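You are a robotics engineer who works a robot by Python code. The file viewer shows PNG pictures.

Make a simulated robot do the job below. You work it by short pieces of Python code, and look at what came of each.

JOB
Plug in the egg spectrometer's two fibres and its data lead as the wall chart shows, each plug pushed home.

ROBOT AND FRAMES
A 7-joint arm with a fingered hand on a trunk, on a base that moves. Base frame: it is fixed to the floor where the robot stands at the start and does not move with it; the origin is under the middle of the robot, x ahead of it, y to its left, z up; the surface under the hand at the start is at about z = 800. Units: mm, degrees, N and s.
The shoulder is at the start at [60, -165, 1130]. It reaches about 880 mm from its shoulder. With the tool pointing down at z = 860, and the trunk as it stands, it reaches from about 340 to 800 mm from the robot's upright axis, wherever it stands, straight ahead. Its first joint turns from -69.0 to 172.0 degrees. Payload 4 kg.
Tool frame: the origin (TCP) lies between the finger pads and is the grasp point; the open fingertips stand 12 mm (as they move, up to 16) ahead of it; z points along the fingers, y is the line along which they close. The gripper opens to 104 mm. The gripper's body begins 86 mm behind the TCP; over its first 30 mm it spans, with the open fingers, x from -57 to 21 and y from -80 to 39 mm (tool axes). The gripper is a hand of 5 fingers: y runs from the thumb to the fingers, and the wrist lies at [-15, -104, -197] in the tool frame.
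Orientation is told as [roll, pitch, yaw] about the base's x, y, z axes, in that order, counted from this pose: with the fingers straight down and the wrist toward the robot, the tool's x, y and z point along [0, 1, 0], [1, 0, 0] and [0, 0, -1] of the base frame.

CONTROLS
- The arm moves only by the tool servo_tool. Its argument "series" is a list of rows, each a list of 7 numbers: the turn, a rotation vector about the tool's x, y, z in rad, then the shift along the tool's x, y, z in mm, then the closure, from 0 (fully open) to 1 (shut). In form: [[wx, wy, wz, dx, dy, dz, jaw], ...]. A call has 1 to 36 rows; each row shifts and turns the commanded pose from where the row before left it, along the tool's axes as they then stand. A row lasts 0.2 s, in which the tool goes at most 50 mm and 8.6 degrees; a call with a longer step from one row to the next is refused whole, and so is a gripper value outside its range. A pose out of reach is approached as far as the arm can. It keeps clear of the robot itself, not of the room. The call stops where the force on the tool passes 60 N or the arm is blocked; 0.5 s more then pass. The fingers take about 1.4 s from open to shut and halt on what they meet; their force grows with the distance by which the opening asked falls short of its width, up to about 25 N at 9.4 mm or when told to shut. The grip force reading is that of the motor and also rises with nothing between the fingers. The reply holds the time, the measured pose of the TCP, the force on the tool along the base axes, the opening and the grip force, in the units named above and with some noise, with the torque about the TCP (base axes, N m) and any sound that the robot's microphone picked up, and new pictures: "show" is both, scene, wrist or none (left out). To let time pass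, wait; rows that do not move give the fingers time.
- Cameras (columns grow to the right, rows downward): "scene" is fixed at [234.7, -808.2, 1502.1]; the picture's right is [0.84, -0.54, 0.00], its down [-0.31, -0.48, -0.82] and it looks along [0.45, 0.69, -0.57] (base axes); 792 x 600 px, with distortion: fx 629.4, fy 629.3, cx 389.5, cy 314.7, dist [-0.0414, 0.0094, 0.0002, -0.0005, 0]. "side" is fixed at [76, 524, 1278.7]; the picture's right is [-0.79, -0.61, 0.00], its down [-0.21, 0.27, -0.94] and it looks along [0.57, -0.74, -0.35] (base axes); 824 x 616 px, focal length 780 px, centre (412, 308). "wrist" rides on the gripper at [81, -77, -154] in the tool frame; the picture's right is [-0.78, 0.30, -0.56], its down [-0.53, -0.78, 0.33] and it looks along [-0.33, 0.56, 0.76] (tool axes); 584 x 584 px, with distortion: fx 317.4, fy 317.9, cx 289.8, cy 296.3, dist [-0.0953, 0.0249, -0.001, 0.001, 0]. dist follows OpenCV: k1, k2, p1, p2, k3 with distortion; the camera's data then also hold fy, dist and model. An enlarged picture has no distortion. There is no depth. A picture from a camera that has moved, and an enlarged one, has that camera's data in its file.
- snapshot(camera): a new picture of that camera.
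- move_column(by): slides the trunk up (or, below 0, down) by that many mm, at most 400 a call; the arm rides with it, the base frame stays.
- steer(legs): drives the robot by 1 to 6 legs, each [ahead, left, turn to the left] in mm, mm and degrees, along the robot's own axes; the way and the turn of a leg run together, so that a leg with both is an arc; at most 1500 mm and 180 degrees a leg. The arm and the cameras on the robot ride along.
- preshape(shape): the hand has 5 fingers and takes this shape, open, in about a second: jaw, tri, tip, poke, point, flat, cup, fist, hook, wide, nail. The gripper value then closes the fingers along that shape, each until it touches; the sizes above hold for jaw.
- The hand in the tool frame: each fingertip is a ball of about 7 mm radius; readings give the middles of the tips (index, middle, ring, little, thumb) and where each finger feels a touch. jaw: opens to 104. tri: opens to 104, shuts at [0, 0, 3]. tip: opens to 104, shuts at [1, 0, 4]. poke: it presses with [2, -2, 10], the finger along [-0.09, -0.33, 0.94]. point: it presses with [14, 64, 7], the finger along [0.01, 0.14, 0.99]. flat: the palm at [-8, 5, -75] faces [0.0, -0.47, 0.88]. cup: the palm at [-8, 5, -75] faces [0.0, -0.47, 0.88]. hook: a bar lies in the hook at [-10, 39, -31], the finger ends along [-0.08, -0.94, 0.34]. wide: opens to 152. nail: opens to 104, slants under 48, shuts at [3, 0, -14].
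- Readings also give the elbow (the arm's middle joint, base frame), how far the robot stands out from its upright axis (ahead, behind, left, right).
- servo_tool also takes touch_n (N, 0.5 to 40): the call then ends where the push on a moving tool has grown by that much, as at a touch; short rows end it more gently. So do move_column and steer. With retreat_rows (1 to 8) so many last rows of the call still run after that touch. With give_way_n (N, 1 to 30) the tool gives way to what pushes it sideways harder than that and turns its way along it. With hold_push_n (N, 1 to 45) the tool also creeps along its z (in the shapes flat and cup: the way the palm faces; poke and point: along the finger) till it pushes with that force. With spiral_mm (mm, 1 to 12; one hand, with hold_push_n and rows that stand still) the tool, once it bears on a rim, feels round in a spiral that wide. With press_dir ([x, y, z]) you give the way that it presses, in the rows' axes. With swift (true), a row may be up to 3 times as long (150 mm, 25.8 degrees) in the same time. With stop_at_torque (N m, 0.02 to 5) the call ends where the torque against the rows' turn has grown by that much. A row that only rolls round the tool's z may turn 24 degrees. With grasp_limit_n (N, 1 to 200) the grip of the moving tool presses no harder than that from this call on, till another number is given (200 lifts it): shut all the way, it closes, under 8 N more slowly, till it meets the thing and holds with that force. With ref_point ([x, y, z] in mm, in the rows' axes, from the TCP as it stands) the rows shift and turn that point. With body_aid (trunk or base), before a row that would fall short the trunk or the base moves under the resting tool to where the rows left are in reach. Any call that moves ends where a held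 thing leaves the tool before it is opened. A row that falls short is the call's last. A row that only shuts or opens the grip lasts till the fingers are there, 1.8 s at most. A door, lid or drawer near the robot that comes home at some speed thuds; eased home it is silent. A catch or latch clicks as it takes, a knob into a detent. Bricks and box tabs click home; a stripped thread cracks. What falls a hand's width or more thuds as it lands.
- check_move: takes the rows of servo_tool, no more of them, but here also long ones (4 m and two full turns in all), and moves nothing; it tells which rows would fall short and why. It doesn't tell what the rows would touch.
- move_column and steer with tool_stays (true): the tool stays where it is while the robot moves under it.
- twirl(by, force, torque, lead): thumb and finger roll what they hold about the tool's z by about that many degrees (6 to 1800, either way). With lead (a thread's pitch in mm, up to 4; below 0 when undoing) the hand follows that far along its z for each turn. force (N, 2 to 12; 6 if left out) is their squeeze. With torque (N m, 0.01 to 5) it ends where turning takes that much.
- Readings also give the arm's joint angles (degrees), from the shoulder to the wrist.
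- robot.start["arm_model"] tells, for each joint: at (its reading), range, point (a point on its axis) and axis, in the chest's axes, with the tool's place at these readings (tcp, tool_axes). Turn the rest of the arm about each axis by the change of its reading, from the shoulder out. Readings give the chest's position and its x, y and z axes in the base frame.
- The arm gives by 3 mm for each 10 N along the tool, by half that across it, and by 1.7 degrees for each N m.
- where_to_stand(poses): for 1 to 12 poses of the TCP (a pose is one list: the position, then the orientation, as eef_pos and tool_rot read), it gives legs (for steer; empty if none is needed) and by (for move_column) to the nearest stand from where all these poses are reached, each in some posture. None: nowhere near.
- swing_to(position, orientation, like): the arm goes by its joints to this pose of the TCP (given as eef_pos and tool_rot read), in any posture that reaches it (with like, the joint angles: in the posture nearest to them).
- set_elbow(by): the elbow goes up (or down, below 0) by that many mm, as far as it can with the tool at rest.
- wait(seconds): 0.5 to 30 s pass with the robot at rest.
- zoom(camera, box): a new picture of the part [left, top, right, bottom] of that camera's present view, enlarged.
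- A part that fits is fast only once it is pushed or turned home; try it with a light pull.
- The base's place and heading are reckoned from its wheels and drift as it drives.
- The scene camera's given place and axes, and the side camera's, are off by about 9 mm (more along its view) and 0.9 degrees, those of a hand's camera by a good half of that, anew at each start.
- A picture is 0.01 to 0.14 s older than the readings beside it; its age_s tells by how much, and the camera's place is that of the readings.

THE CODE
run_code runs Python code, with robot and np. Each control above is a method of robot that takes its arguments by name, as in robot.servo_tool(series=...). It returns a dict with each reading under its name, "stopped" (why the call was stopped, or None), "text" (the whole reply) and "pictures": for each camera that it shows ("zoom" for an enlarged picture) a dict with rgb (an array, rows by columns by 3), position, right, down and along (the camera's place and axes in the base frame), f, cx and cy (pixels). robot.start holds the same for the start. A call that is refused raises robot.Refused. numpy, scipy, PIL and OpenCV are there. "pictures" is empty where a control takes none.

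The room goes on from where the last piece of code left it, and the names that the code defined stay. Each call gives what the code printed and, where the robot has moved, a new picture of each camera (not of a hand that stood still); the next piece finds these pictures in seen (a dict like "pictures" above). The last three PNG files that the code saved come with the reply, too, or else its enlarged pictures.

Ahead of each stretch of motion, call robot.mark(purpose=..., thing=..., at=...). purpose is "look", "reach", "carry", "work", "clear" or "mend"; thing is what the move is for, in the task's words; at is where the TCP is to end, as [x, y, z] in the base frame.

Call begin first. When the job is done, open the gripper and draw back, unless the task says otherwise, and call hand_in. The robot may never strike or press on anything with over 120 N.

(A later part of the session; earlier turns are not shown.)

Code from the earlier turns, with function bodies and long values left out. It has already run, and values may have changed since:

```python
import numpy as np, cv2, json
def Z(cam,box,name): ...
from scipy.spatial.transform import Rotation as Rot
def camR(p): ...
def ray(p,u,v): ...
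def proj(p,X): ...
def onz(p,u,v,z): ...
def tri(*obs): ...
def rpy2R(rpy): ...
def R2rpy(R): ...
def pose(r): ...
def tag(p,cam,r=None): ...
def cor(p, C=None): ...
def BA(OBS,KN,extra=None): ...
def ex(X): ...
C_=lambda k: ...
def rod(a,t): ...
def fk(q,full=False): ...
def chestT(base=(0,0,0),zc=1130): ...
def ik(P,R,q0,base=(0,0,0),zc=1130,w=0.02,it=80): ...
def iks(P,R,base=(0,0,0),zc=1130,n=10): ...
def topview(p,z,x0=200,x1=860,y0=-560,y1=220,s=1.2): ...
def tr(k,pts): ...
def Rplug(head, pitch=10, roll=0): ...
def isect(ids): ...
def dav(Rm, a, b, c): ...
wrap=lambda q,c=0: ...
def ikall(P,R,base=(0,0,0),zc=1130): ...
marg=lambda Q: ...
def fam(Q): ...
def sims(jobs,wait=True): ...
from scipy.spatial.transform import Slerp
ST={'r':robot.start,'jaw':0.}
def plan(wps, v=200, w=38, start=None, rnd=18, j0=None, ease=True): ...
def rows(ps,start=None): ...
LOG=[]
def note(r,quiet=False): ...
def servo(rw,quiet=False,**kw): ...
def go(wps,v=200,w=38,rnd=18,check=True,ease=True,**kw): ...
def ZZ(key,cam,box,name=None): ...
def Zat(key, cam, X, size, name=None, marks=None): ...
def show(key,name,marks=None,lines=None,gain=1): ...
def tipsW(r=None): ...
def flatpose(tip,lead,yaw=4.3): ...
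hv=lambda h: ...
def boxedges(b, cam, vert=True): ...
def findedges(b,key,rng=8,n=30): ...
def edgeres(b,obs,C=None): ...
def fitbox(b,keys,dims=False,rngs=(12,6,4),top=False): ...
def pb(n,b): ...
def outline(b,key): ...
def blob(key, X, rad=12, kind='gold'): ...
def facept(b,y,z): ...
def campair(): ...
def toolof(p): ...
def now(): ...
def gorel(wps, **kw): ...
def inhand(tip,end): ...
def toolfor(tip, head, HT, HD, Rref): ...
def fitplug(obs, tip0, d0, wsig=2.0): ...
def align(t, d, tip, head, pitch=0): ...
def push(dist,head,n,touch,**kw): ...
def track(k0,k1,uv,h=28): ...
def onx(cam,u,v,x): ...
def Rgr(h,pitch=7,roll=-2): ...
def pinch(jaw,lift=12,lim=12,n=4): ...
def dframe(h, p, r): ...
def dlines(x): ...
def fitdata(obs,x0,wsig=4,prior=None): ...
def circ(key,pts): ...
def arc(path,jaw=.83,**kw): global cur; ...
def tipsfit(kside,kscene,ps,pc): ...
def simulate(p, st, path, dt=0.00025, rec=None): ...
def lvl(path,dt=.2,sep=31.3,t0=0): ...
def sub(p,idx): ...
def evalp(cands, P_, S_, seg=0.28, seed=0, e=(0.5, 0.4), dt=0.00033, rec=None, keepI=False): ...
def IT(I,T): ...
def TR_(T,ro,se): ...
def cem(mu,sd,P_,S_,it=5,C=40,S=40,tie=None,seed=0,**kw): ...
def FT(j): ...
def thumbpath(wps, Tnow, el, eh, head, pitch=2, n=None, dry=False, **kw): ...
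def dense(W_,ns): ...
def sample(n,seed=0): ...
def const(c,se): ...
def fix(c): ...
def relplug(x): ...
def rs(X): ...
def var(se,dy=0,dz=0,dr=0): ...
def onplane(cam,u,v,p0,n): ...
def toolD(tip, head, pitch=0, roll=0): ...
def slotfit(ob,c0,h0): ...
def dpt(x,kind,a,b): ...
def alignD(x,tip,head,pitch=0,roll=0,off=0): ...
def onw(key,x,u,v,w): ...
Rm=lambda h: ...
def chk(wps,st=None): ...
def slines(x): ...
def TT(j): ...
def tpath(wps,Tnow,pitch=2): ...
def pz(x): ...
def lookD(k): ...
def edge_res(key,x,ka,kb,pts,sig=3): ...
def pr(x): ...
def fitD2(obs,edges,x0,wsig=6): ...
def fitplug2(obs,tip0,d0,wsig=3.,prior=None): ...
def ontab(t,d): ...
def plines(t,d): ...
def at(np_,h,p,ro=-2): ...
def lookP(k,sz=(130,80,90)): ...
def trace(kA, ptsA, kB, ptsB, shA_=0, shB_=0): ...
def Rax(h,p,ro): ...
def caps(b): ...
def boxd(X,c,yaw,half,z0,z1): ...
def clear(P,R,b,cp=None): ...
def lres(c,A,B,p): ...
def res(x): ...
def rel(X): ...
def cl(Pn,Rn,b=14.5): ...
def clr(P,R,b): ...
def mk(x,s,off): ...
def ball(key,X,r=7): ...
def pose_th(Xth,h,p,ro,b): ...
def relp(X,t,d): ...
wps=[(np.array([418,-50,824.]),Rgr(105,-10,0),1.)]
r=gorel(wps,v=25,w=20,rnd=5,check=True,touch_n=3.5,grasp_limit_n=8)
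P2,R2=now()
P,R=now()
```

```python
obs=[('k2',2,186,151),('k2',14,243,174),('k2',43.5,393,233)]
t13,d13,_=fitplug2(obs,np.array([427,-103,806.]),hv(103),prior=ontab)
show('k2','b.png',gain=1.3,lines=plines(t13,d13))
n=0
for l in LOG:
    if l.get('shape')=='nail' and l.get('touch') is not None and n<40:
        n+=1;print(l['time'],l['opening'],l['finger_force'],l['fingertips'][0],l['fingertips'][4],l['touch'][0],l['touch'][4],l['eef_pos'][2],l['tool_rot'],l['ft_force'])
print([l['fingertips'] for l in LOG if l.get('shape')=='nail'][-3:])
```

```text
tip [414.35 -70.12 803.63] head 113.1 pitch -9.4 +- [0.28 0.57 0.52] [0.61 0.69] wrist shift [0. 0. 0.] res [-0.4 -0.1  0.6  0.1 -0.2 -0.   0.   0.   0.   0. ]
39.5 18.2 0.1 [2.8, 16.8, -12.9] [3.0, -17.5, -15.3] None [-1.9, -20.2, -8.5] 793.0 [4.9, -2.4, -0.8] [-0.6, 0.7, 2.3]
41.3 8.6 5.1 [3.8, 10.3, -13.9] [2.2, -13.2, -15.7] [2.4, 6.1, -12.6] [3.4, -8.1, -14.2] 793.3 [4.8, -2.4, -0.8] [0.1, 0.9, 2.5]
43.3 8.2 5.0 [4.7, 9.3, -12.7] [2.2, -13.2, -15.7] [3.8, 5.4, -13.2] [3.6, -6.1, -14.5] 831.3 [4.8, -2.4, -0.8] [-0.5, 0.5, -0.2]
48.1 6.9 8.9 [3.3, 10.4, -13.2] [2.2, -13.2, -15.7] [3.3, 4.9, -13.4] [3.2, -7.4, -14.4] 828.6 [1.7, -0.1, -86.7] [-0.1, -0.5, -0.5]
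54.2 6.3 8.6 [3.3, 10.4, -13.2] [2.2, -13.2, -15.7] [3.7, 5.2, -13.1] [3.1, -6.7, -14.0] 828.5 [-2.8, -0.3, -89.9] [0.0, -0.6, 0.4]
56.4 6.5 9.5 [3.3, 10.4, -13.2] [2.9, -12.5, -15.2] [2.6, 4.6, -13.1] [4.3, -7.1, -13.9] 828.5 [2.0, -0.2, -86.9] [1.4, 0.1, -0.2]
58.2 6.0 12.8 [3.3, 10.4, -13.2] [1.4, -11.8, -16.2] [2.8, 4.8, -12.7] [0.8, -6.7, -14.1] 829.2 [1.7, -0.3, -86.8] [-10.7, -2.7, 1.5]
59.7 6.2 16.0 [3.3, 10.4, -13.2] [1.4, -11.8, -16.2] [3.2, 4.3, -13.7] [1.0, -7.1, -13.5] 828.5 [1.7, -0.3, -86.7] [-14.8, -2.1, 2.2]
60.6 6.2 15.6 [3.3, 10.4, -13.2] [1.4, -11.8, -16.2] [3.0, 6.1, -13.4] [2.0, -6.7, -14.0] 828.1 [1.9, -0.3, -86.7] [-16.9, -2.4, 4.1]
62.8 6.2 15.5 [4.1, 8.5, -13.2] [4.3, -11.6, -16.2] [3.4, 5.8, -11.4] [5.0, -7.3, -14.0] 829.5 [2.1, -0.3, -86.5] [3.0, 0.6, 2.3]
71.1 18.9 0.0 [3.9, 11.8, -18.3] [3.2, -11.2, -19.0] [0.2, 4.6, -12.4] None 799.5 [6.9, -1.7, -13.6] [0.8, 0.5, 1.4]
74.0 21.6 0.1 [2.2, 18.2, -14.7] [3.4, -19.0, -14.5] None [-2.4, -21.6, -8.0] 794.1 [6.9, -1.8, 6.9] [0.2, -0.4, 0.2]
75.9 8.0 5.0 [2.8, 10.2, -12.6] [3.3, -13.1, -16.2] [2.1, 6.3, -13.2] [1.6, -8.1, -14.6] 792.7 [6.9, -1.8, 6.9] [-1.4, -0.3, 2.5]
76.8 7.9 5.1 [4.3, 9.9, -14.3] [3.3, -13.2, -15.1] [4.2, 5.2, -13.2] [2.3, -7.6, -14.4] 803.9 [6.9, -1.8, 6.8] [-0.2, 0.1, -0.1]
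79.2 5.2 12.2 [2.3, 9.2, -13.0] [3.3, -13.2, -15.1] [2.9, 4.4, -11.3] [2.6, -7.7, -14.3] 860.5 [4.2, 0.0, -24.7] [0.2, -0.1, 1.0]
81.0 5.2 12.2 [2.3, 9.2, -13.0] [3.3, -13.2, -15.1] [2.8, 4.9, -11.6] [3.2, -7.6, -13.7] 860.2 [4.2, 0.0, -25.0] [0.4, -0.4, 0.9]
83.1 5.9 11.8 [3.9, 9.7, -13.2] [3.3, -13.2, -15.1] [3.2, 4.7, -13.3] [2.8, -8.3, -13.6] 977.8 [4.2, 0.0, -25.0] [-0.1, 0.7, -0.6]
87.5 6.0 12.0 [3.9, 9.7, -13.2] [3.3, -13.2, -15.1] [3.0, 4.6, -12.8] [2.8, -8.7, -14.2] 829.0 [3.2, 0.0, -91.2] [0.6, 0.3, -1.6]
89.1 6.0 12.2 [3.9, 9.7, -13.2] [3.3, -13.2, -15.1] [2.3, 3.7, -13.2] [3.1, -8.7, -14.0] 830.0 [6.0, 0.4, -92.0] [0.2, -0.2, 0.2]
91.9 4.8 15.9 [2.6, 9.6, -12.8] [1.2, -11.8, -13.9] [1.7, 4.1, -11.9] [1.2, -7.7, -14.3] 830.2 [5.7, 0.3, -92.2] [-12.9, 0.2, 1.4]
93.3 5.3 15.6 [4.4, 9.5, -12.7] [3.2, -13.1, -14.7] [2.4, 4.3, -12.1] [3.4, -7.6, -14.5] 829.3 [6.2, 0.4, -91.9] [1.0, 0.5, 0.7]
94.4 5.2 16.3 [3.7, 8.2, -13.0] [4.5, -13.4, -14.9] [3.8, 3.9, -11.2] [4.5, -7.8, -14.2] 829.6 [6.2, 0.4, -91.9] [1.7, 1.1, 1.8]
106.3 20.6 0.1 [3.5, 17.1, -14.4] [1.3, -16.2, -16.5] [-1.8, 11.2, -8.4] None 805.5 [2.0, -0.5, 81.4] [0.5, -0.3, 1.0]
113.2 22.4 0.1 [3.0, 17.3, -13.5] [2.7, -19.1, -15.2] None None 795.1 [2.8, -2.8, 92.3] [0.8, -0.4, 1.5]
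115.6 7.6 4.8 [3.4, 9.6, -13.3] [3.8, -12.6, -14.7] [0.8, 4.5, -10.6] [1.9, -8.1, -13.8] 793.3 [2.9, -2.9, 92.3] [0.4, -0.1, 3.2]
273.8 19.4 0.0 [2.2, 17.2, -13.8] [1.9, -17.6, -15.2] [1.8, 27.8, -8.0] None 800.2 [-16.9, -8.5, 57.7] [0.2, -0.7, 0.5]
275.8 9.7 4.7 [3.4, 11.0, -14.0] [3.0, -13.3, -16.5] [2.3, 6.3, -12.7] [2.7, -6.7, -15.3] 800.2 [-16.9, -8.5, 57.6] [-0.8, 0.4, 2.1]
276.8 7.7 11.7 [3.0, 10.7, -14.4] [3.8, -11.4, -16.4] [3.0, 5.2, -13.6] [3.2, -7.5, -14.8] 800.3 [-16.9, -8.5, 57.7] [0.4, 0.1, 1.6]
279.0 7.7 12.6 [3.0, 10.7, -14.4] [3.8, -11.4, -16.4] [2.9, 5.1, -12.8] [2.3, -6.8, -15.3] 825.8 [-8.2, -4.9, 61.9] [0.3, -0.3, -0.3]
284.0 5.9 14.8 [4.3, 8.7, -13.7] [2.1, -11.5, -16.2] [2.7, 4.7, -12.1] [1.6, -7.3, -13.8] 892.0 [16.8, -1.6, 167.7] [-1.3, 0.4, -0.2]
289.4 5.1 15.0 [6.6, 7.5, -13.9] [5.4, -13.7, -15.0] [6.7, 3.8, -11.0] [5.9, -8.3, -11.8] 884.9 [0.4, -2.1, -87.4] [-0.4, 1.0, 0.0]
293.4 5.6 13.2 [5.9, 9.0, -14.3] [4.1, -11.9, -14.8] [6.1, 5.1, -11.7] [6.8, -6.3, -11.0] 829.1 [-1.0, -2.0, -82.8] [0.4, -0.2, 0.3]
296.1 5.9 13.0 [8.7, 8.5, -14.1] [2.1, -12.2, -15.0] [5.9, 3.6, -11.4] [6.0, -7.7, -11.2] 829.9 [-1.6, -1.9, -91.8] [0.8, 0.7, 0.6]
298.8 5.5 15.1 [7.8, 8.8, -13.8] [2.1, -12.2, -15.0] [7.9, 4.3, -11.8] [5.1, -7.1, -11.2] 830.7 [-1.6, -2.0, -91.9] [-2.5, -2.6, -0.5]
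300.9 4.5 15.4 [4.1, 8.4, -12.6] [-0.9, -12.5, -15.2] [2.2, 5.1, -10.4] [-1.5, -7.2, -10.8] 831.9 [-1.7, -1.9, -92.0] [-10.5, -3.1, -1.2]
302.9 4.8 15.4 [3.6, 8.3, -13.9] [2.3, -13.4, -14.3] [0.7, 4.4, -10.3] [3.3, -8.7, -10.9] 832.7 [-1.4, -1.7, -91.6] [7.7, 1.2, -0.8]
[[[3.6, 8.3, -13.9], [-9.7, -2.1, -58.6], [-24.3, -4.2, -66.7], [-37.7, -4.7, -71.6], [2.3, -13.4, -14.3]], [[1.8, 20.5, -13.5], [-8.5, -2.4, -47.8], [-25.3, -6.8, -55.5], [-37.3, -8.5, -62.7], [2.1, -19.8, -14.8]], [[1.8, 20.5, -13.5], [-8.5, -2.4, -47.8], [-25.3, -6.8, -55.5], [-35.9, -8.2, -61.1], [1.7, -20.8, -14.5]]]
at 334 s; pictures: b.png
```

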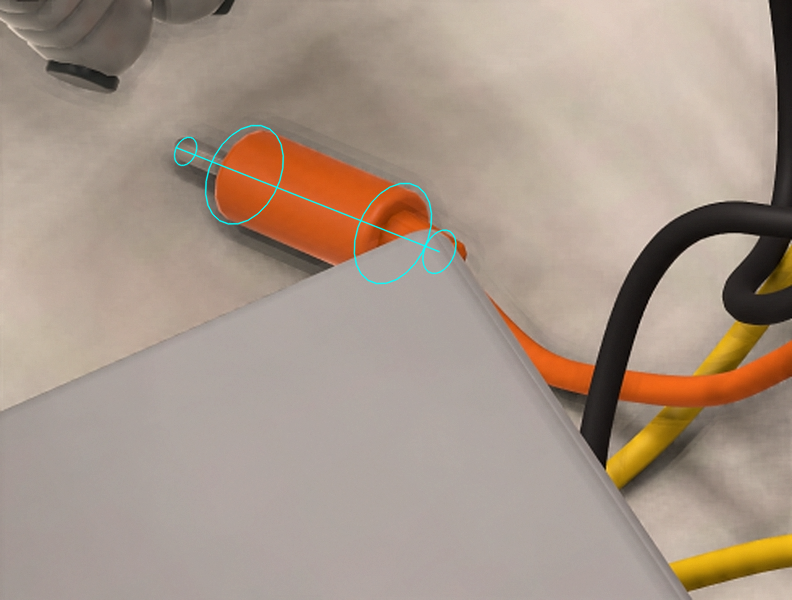

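```python
X=t13-33*d13
robot.mark(purpose='reach',thing='orange fibre plug for the egg stage',at=[float(X[0]),float(X[1]),793.])
r=note(robot.preshape(shape='nail'));ST['jaw']=0.
Ph,Rh,_=at([X[0],X[1],831],111,0,-2)
P,R=now()
r=gorel([((P+Ph)/2+[0,0,2],Slerp([0,1],Rot.from_matrix([R,Rh]))(.5).as_matrix(),.55),(Ph,Rh,.8)],v=45,w=20,rnd=5,check=True)
print(r['fingertips'])
P,R=now()
Zat('s1w','wrist',X,130);show('s1w','a.png',gain=1.4)
Zat('s1c','scene',X,80);show('s1c','b.png',gain=1.3,lines=plines(t13,d13))
Zat('s1s','side',X,120);show('s1s','c.png',gain=1.4)
```

```text
t 335.1 stop: None pos [418.1, -56.8, 823.9] rot [-12.8, 0.1, 15.3] F [-0.3, -0.4, 0.3] open 93.2 grip 0.1 q [83.2, 29.7, -120.8, 105.2, -151.4, 62.1, -95.4] zc 1236.0
t 338.6 stop: None pos [430.3, -102.8, 817.7] rot [0.0, -2.0, 21.0] F [-0.3, 0.7, -0.7] open 26.2 grip 4.2 q [82.1, 43.5, -119.9, 103.5, -153.0, 37.6, -102.0] zc 1234.2
    joints allow a turn about the tool's z of: [360.0, -30.0]
[[1.6, 17.8, -13.9], [-7.6, -3.9, -46.8], [-24.8, -8.1, -55.7], [-36.1, -8.4, -62.5], [2.3, -21.7, -14.7]]
at 339 s; pictures: scene, wrist, side, a.png, b.png, c.png
```

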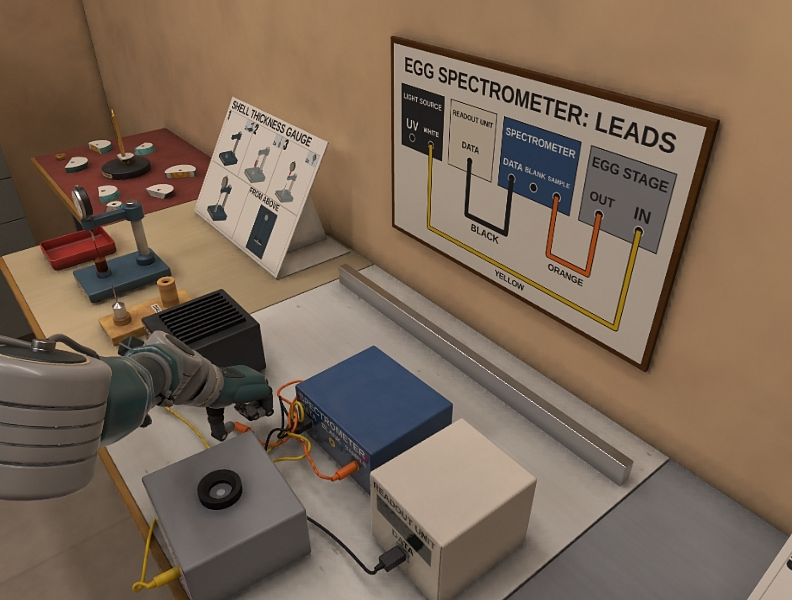

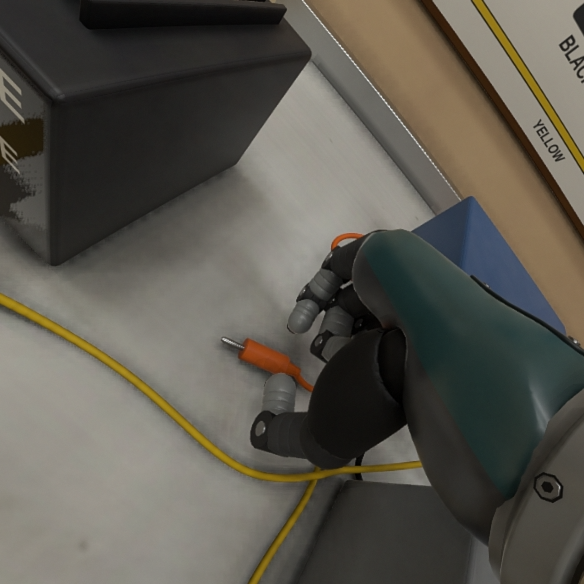

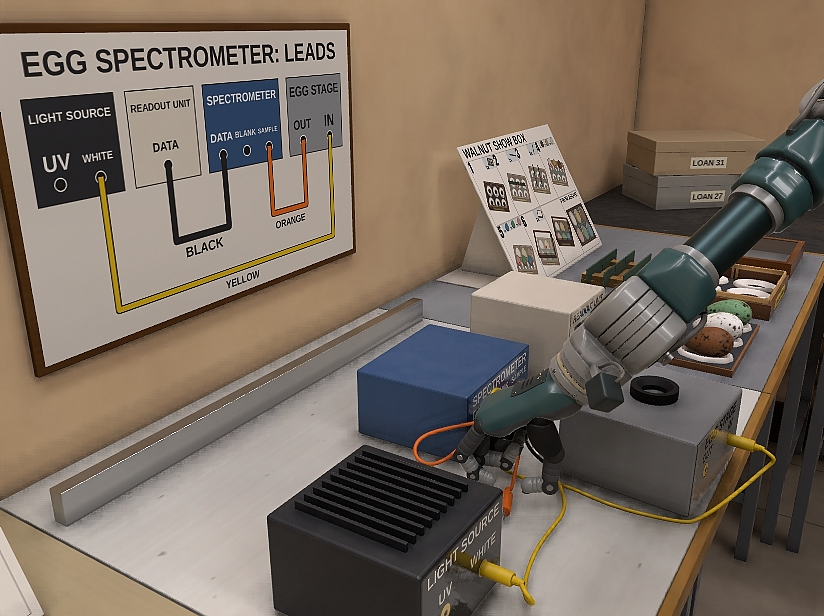

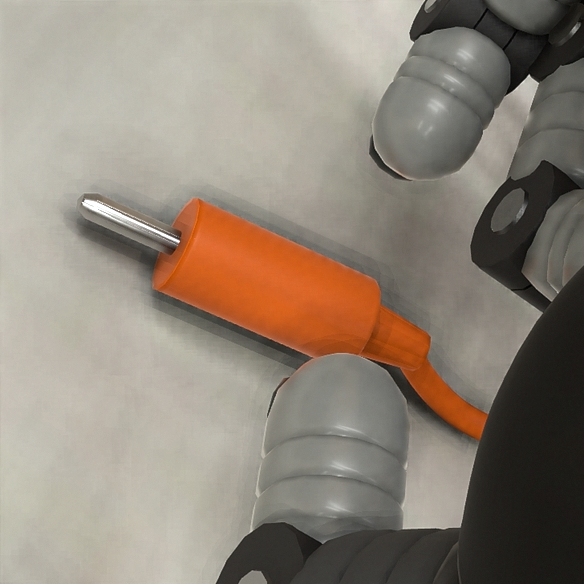

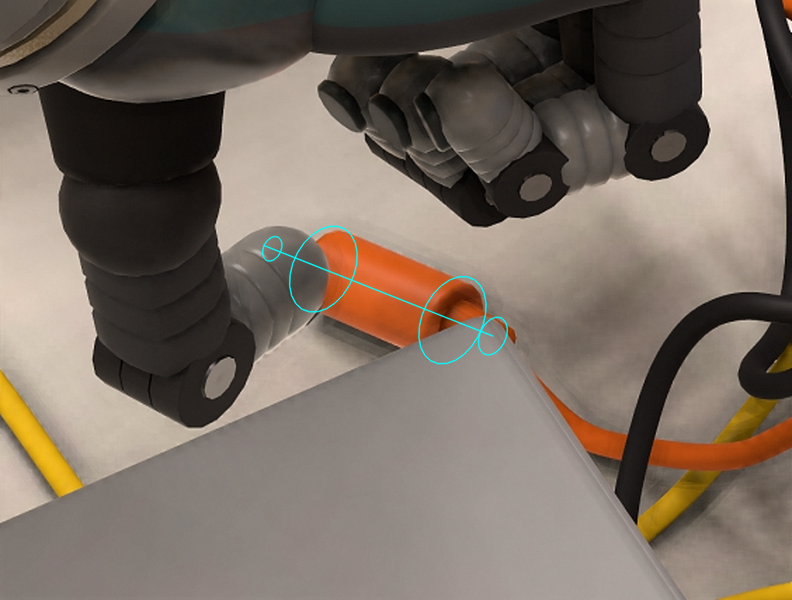

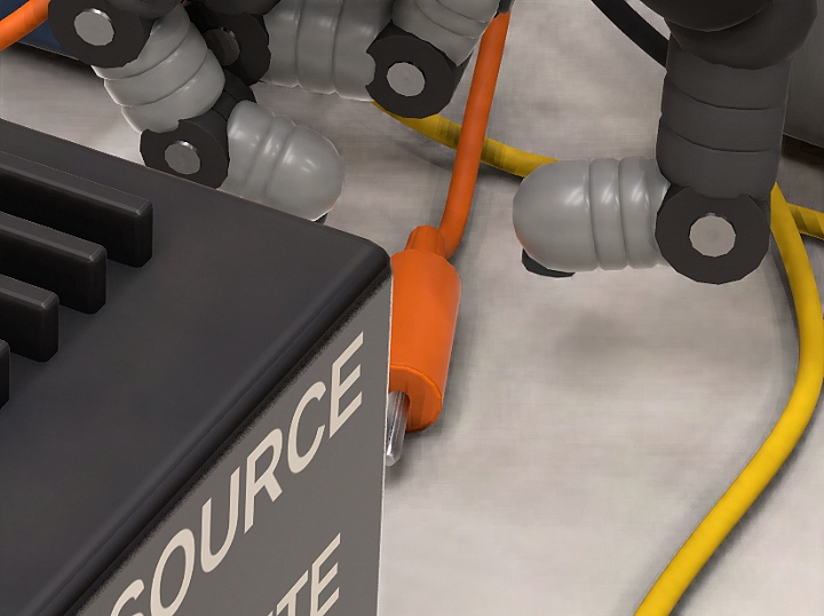

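```python
obs=[('k2',2,186,151),('k2',14,245,175),('k2',43.5,393,233),('s1w',2,95,208),('s1w',14,178,243),('s1w',43.5,358,320),('s1w',52.5,418,347),('s1s',2,390,452),('s1s',14,405,398),('s1s',52.5,427,238)]
t14,d14,sh14=fitplug2(obs,t13,d13,prior=ontab)
show('s1w','a.png',gain=1.4,lines=plines(t14+sh14,d14));show('s1s','c.png',gain=1.4,lines=plines(t14,d14))
P,R=now();print(P,[R.T@(t14+sh14-s*d14-P) for s in (0,33)],t14-33*d14)
```

```text
tip [413.89 -70.1  804.07] head 114.5 pitch -7.2 +- [0.16 0.18 0.22] [0.3  0.44] wrist shift [ 1.67 -2.21 -3.16] res [-2.1 -0.5 -0.9 -0.2  2.2  1.6  0.1 -0.3 -1.1 -0.4  2.1  1.3 -1.  -0.6  0.3  0.7 -2.4  0.5  1.  -2.   0.6 -0.7 -1.1 -0.2]
[ 429.79 -102.    816.9 ] [array([32.81, -3.25, 15.9 ]), array([ 0.14, -1.03, 11.83])] [427.48 -99.88 808.2 ]
at 339 s; pictures: a.png, c.png
```

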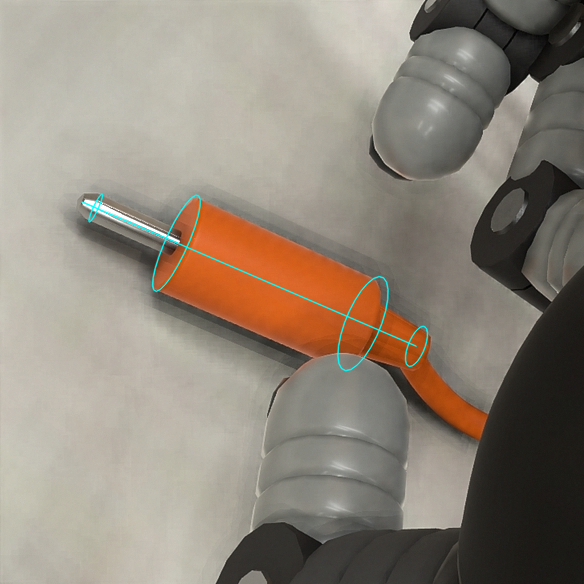

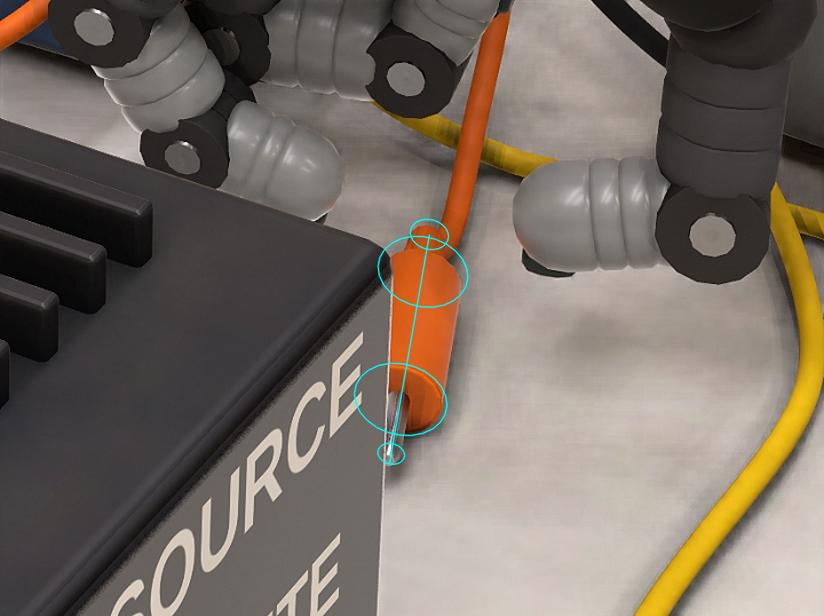

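```python
X=t14+sh14*[.8,.8,0]-35*d14
Pg,Rg,_=at([X[0],X[1],809.5],113.5,0,-2);print(Pg)
r=gorel([(Pg+[0,0,9],Rg,.8),(Pg,Rg,.8)],v=30,w=20,rnd=3,touch_n=3);print(r['fingertips'][0],r['fingertips'][4])
P,R=now();print(P,[R.T@(t14+sh14-s*d14-P) for s in (0,35)])
Zat('s2w','wrist',X,130);show('s2w','a.png',gain=1.4,lines=plines(t14+sh14,d14))
Zat('s2s','side',X,120);show('s2s','c.png',gain=1.4,lines=plines(t14,d14))
```

```text
[ 431.94 -105.73  795.23]
t 340.0 stop: None pos [433.1, -105.8, 794.3] rot [0.4, -2.1, 23.7] F [-1.4, 0.2, -0.8] open 21.3 grip 0.0 q [77.5, 43.8, -117.5, 99.7, -154.1, 33.4, -106.1] zc 1234.7
    joints allow a turn about the tool's z of: [360.0, -30.0]
[2.4, 18.3, -15.0] [1.8, -18.3, -14.9]
[ 431.36 -105.73  794.51] [array([37.  , -0.75, -6.19]), array([  2.31,  -0.13, -10.77])]
at 340 s; pictures: scene, wrist, side, a.png, c.png
```

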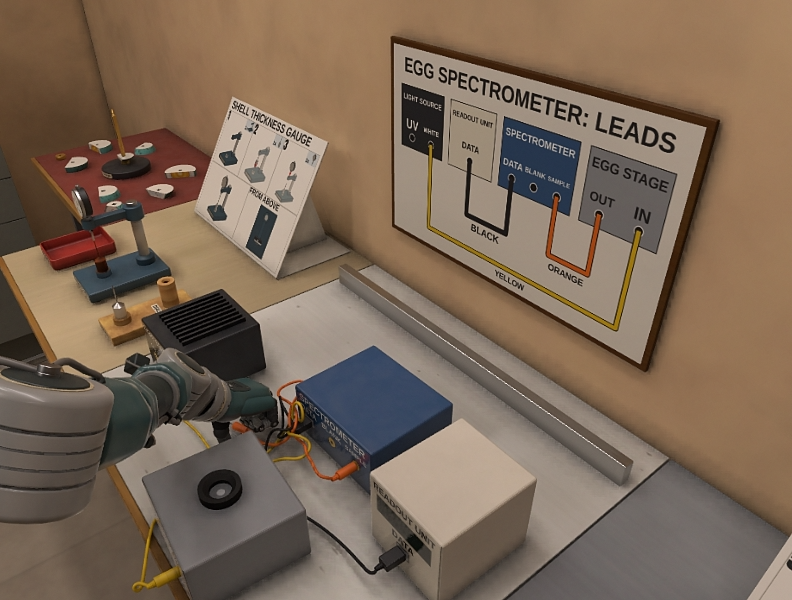

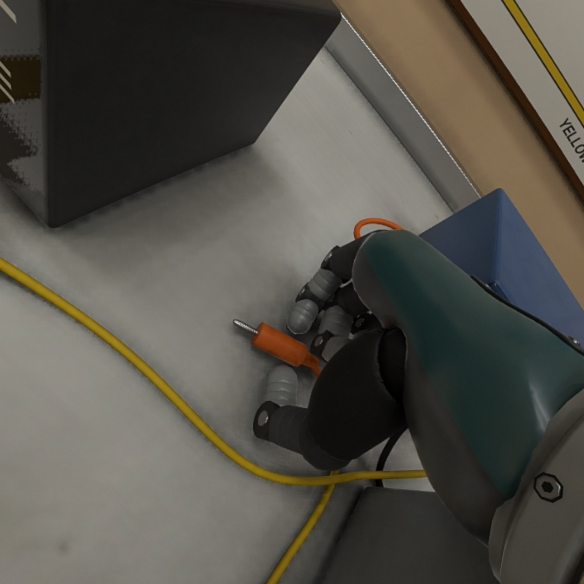

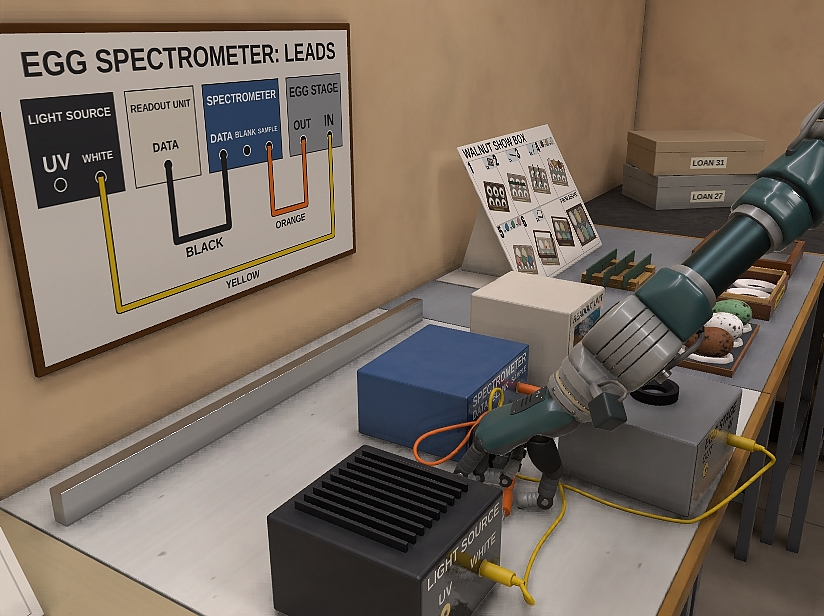

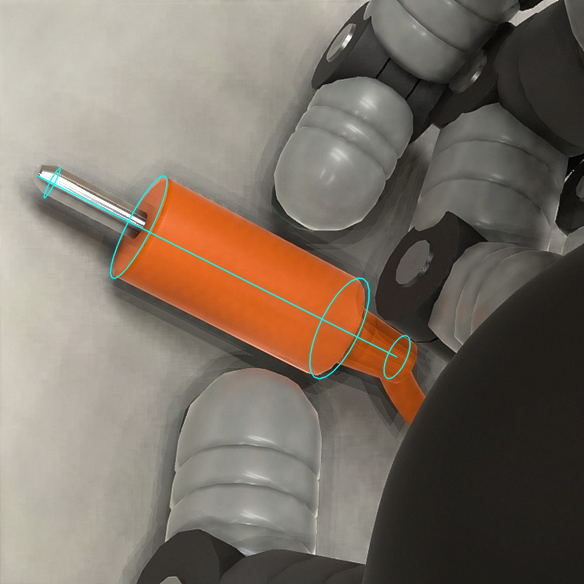

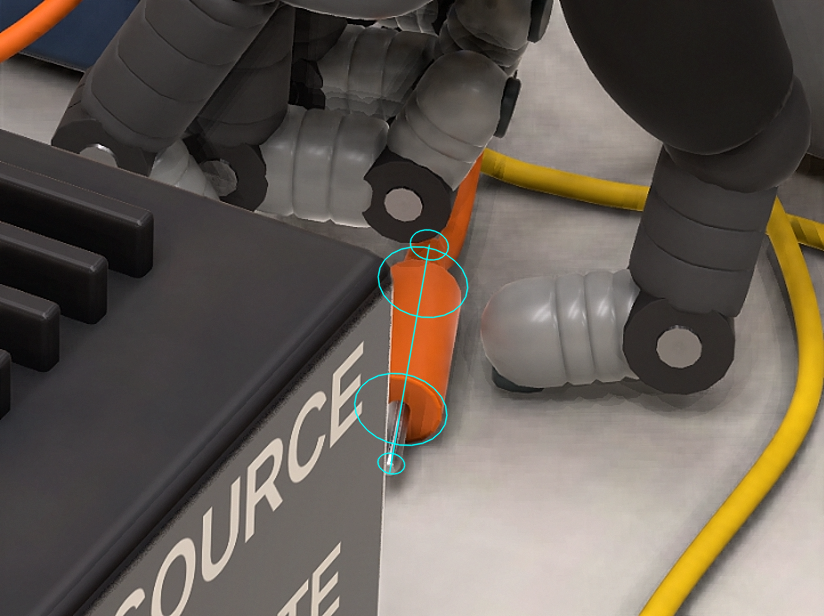

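```python
r=pinch(.8,n=3)
P,R=now();X=P+R@[12,0,-14]
Zat('s3w','wrist',X,130);show('s3w','a.png',gain=1.4)
Zat('s3s','side',X,120);show('s3s','c.png',gain=1.4)
```

```text
t 340.9 stop: None pos [430.1, -106.0, 791.5] rot [0.4, -2.1, 23.7] F [-0.3, 0.3, 1.5] open 21.3 grip 0.0 q [77.1, 43.8, -117.4, 99.5, -154.4, 33.3, -106.0] zc 1234.7
    mean force: [-0.16, 0.02, 1.05] | touch: [-, -, -, -, [0.0, -19.2, -8.4]] | joints allow a turn about the tool's z of: [360.0, -30.0]
t 342.4 stop: None pos [432.1, -106.2, 792.2] rot [0.3, -2.1, 23.7] F [0.4, 0.4, 2.1] open 10.0 grip 4.8 q [77.0, 43.7, -117.3, 99.4, -154.6, 33.3, -105.9] zc 1234.7
    mean force: [-0.03, -0.24, 3.16] | touch: [[5.5, 8.2, -13.1], -, -, -, [3.3, -8.4, -15.6]] | joints allow a turn about the tool's z of: [360.0, -30.0]
[4.2, 11.3, -14.1] [3.0, -12.2, -15.5]
at 342 s; pictures: scene, wrist, side, a.png, c.png
```

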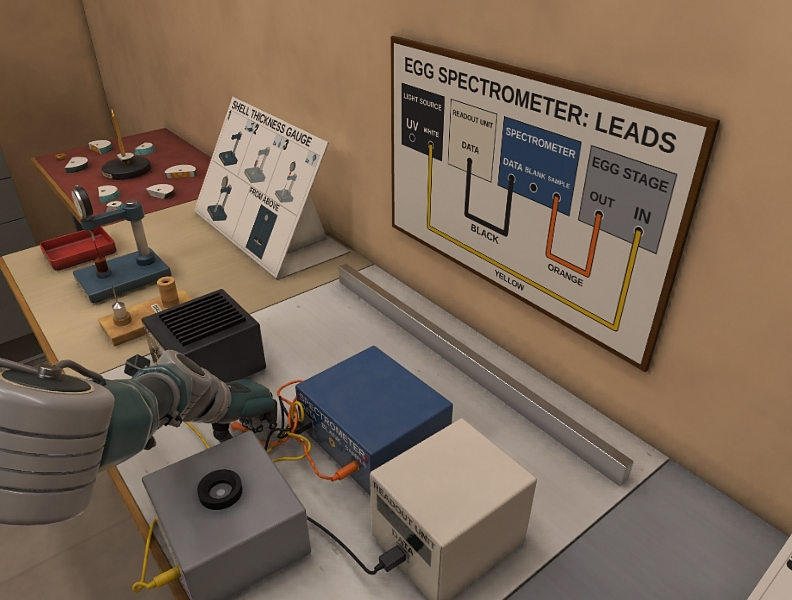

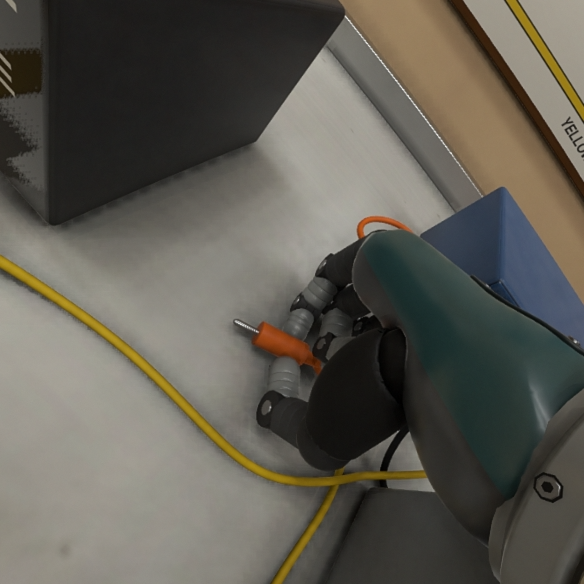

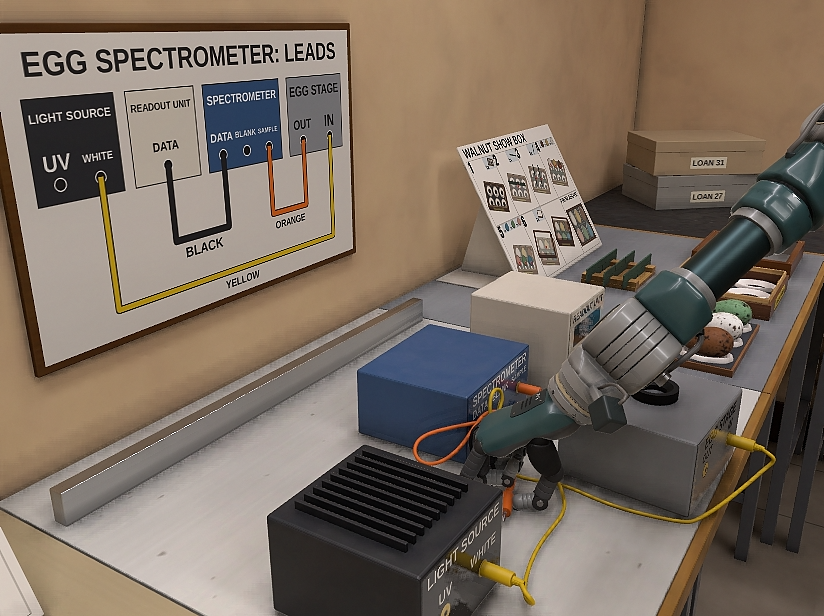

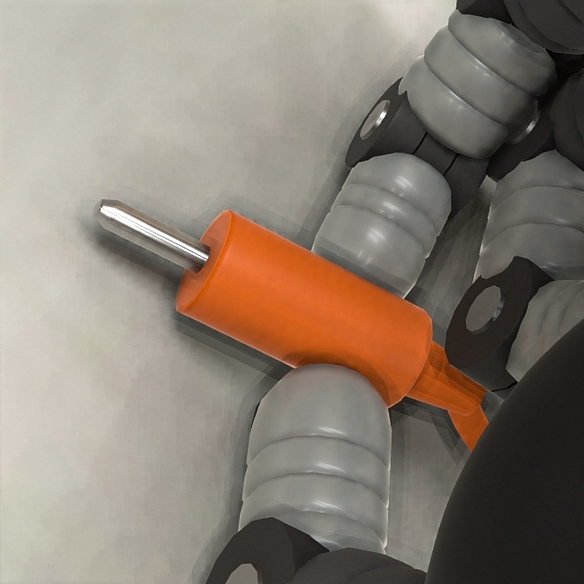

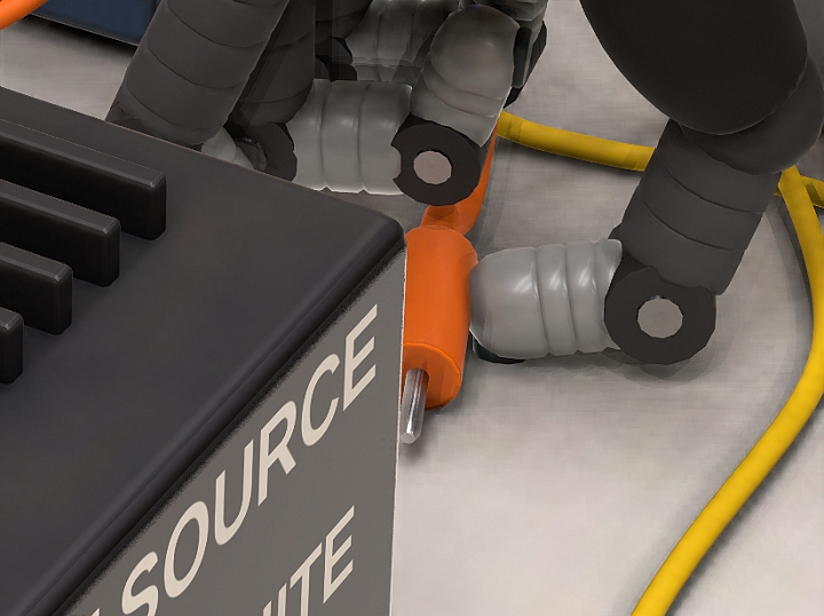

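```python
W=[at([418,-92,826],118,2),at([385,-82,833],128,2),at([335,-70,835],138,2),at([265,-50,835],143,2),at([200,-30,835],145,2)]
print(chk([(w[0],w[1]) for w in W]))
P,R=now()
robot.mark(purpose='carry',thing='orange fibre plug (draw its cord through the twist)',at=list(map(float,W[2][0])))
r=gorel([(P+[0,0,8],R,1.)]+W[:3],v=25,w=20,rnd=8,check=True,touch_n=4.5,grasp_limit_n=12);print(r['fingertips'][0],r['fingertips'][4])
P,R=now();X=P+R@[12,0,-14]
Zat('s4w','wrist',X,130);show('s4w','a.png',gain=1.4)
Zat('s4c','scene',[440,-160,840],200);show('s4c','b.png',gain=1.3)
Zat('s4s','side',[450,-160,840],220);show('s4s','c.png',gain=1.4)
```

```text
every row is in reach
fingertips at the last pose, as now bent (base frame): [[205.0, -20.0, 833.0], [208.0, -42.0, 869.0], [219.0, -54.0, 877.0], [228.0, -61.0, 883.0], [192.0, -41.0, 834.0]]
t 347.6 stop: None pos [337.6, -71.8, 819.5] rot [1.8, -1.8, 48.0] F [0.1, -0.1, -0.5] open 6.5 grip 11.9 q [79.0, 50.3, -118.7, 113.6, -144.7, 26.4, -132.5] zc 1234.5
    touch: [[5.4, 5.3, -13.7], -, -, -, [4.9, -6.5, -15.9]] | joints allow a turn about the tool's z of: [360.0, -20.0]
[4.7, 9.7, -13.8] [3.7, -12.0, -15.2]
at 348 s; pictures: scene, wrist, side, a.png, b.png, c.png
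```

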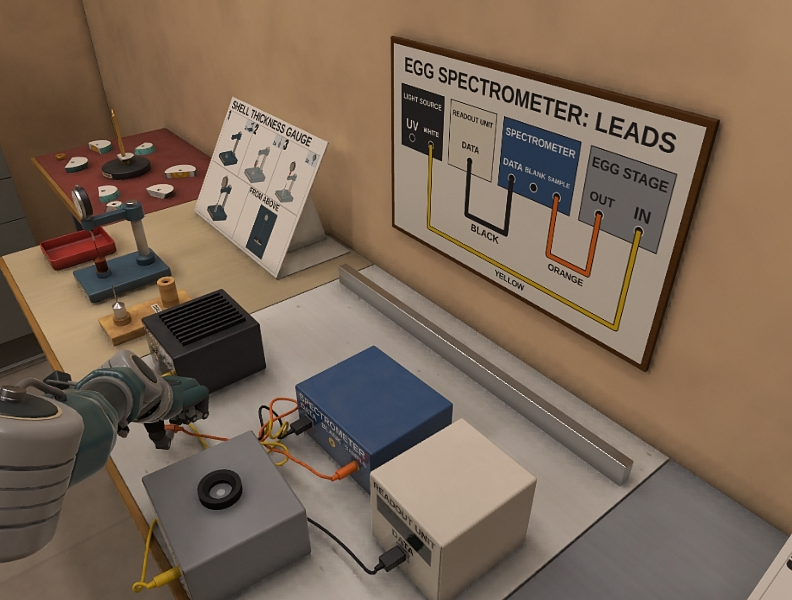

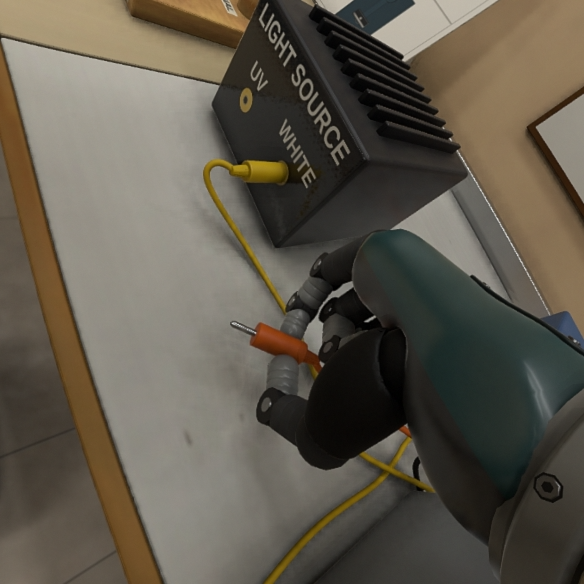

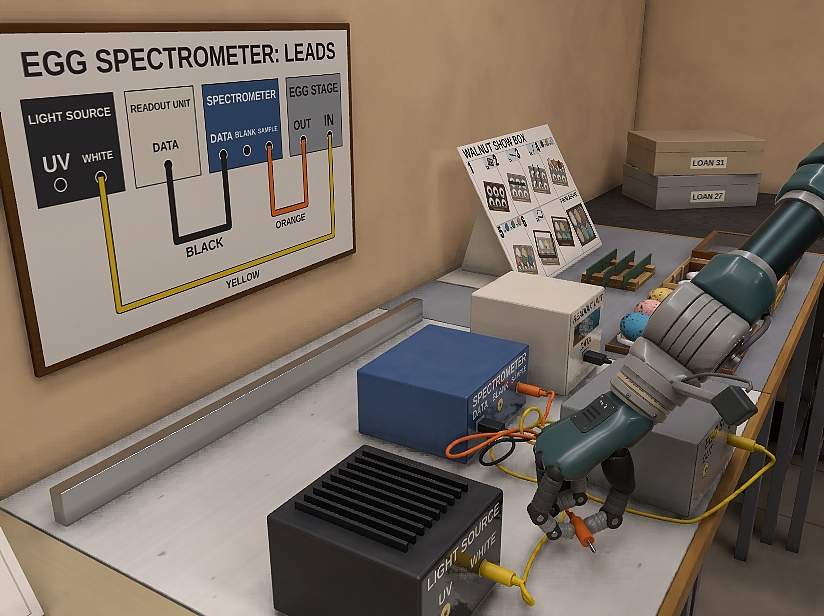

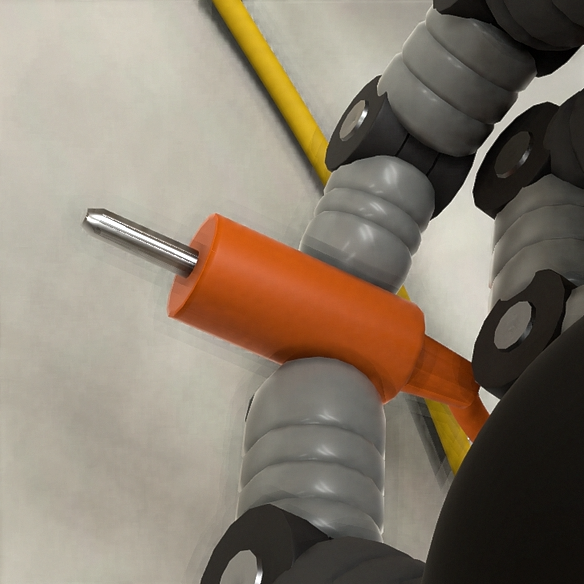

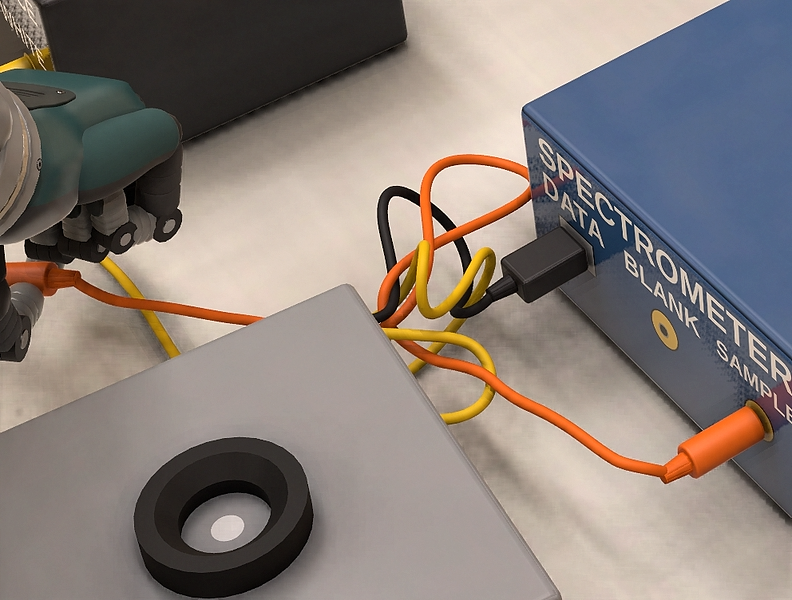

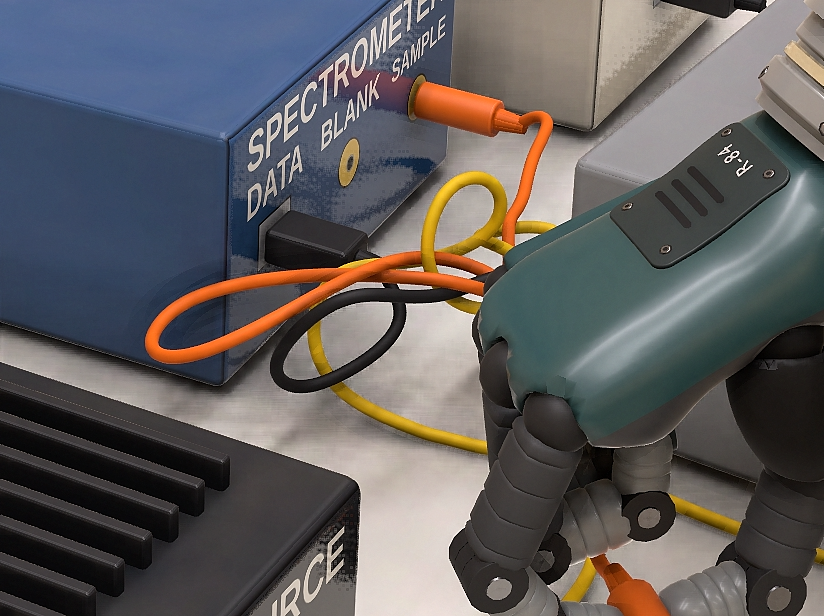

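```python
robot.mark(purpose='carry',thing='orange fibre plug (draw its cord through the twist)',at=list(map(float,W[3][0])))
r=gorel([W[3]],v=25,w=20,rnd=8,check=True,touch_n=4.5,grasp_limit_n=12);print(r['fingertips'][0],r['fingertips'][4])
P,R=now();X=P+R@[12,0,-14]
Zat('s5w','wrist',X,130);show('s5w','a.png',gain=1.4)
Zat('s5c','scene',[420,-150,840],220);show('s5c','b.png',gain=1.3)
Zat('s5s','side',[440,-160,840],220);show('s5s','c.png',gain=1.4)
```

```text
t 351.3 stop: None pos [267.6, -49.0, 820.4] rot [1.8, -2.2, 53.1] F [0.5, -1.2, -0.3] open 6.5 grip 12.4 q [69.7, 53.8, -112.9, 124.1, -153.3, 33.3, -133.1] zc 1234.6
    touch: [[4.6, 5.6, -13.3], -, -, -, [3.5, -6.6, -16.3]] | joints allow a turn about the tool's z of: [20.0, -20.0]
[4.7, 9.7, -13.8] [3.7, -12.0, -15.2]
at 352 s; pictures: scene, wrist, side, a.png, b.png, c.png
```

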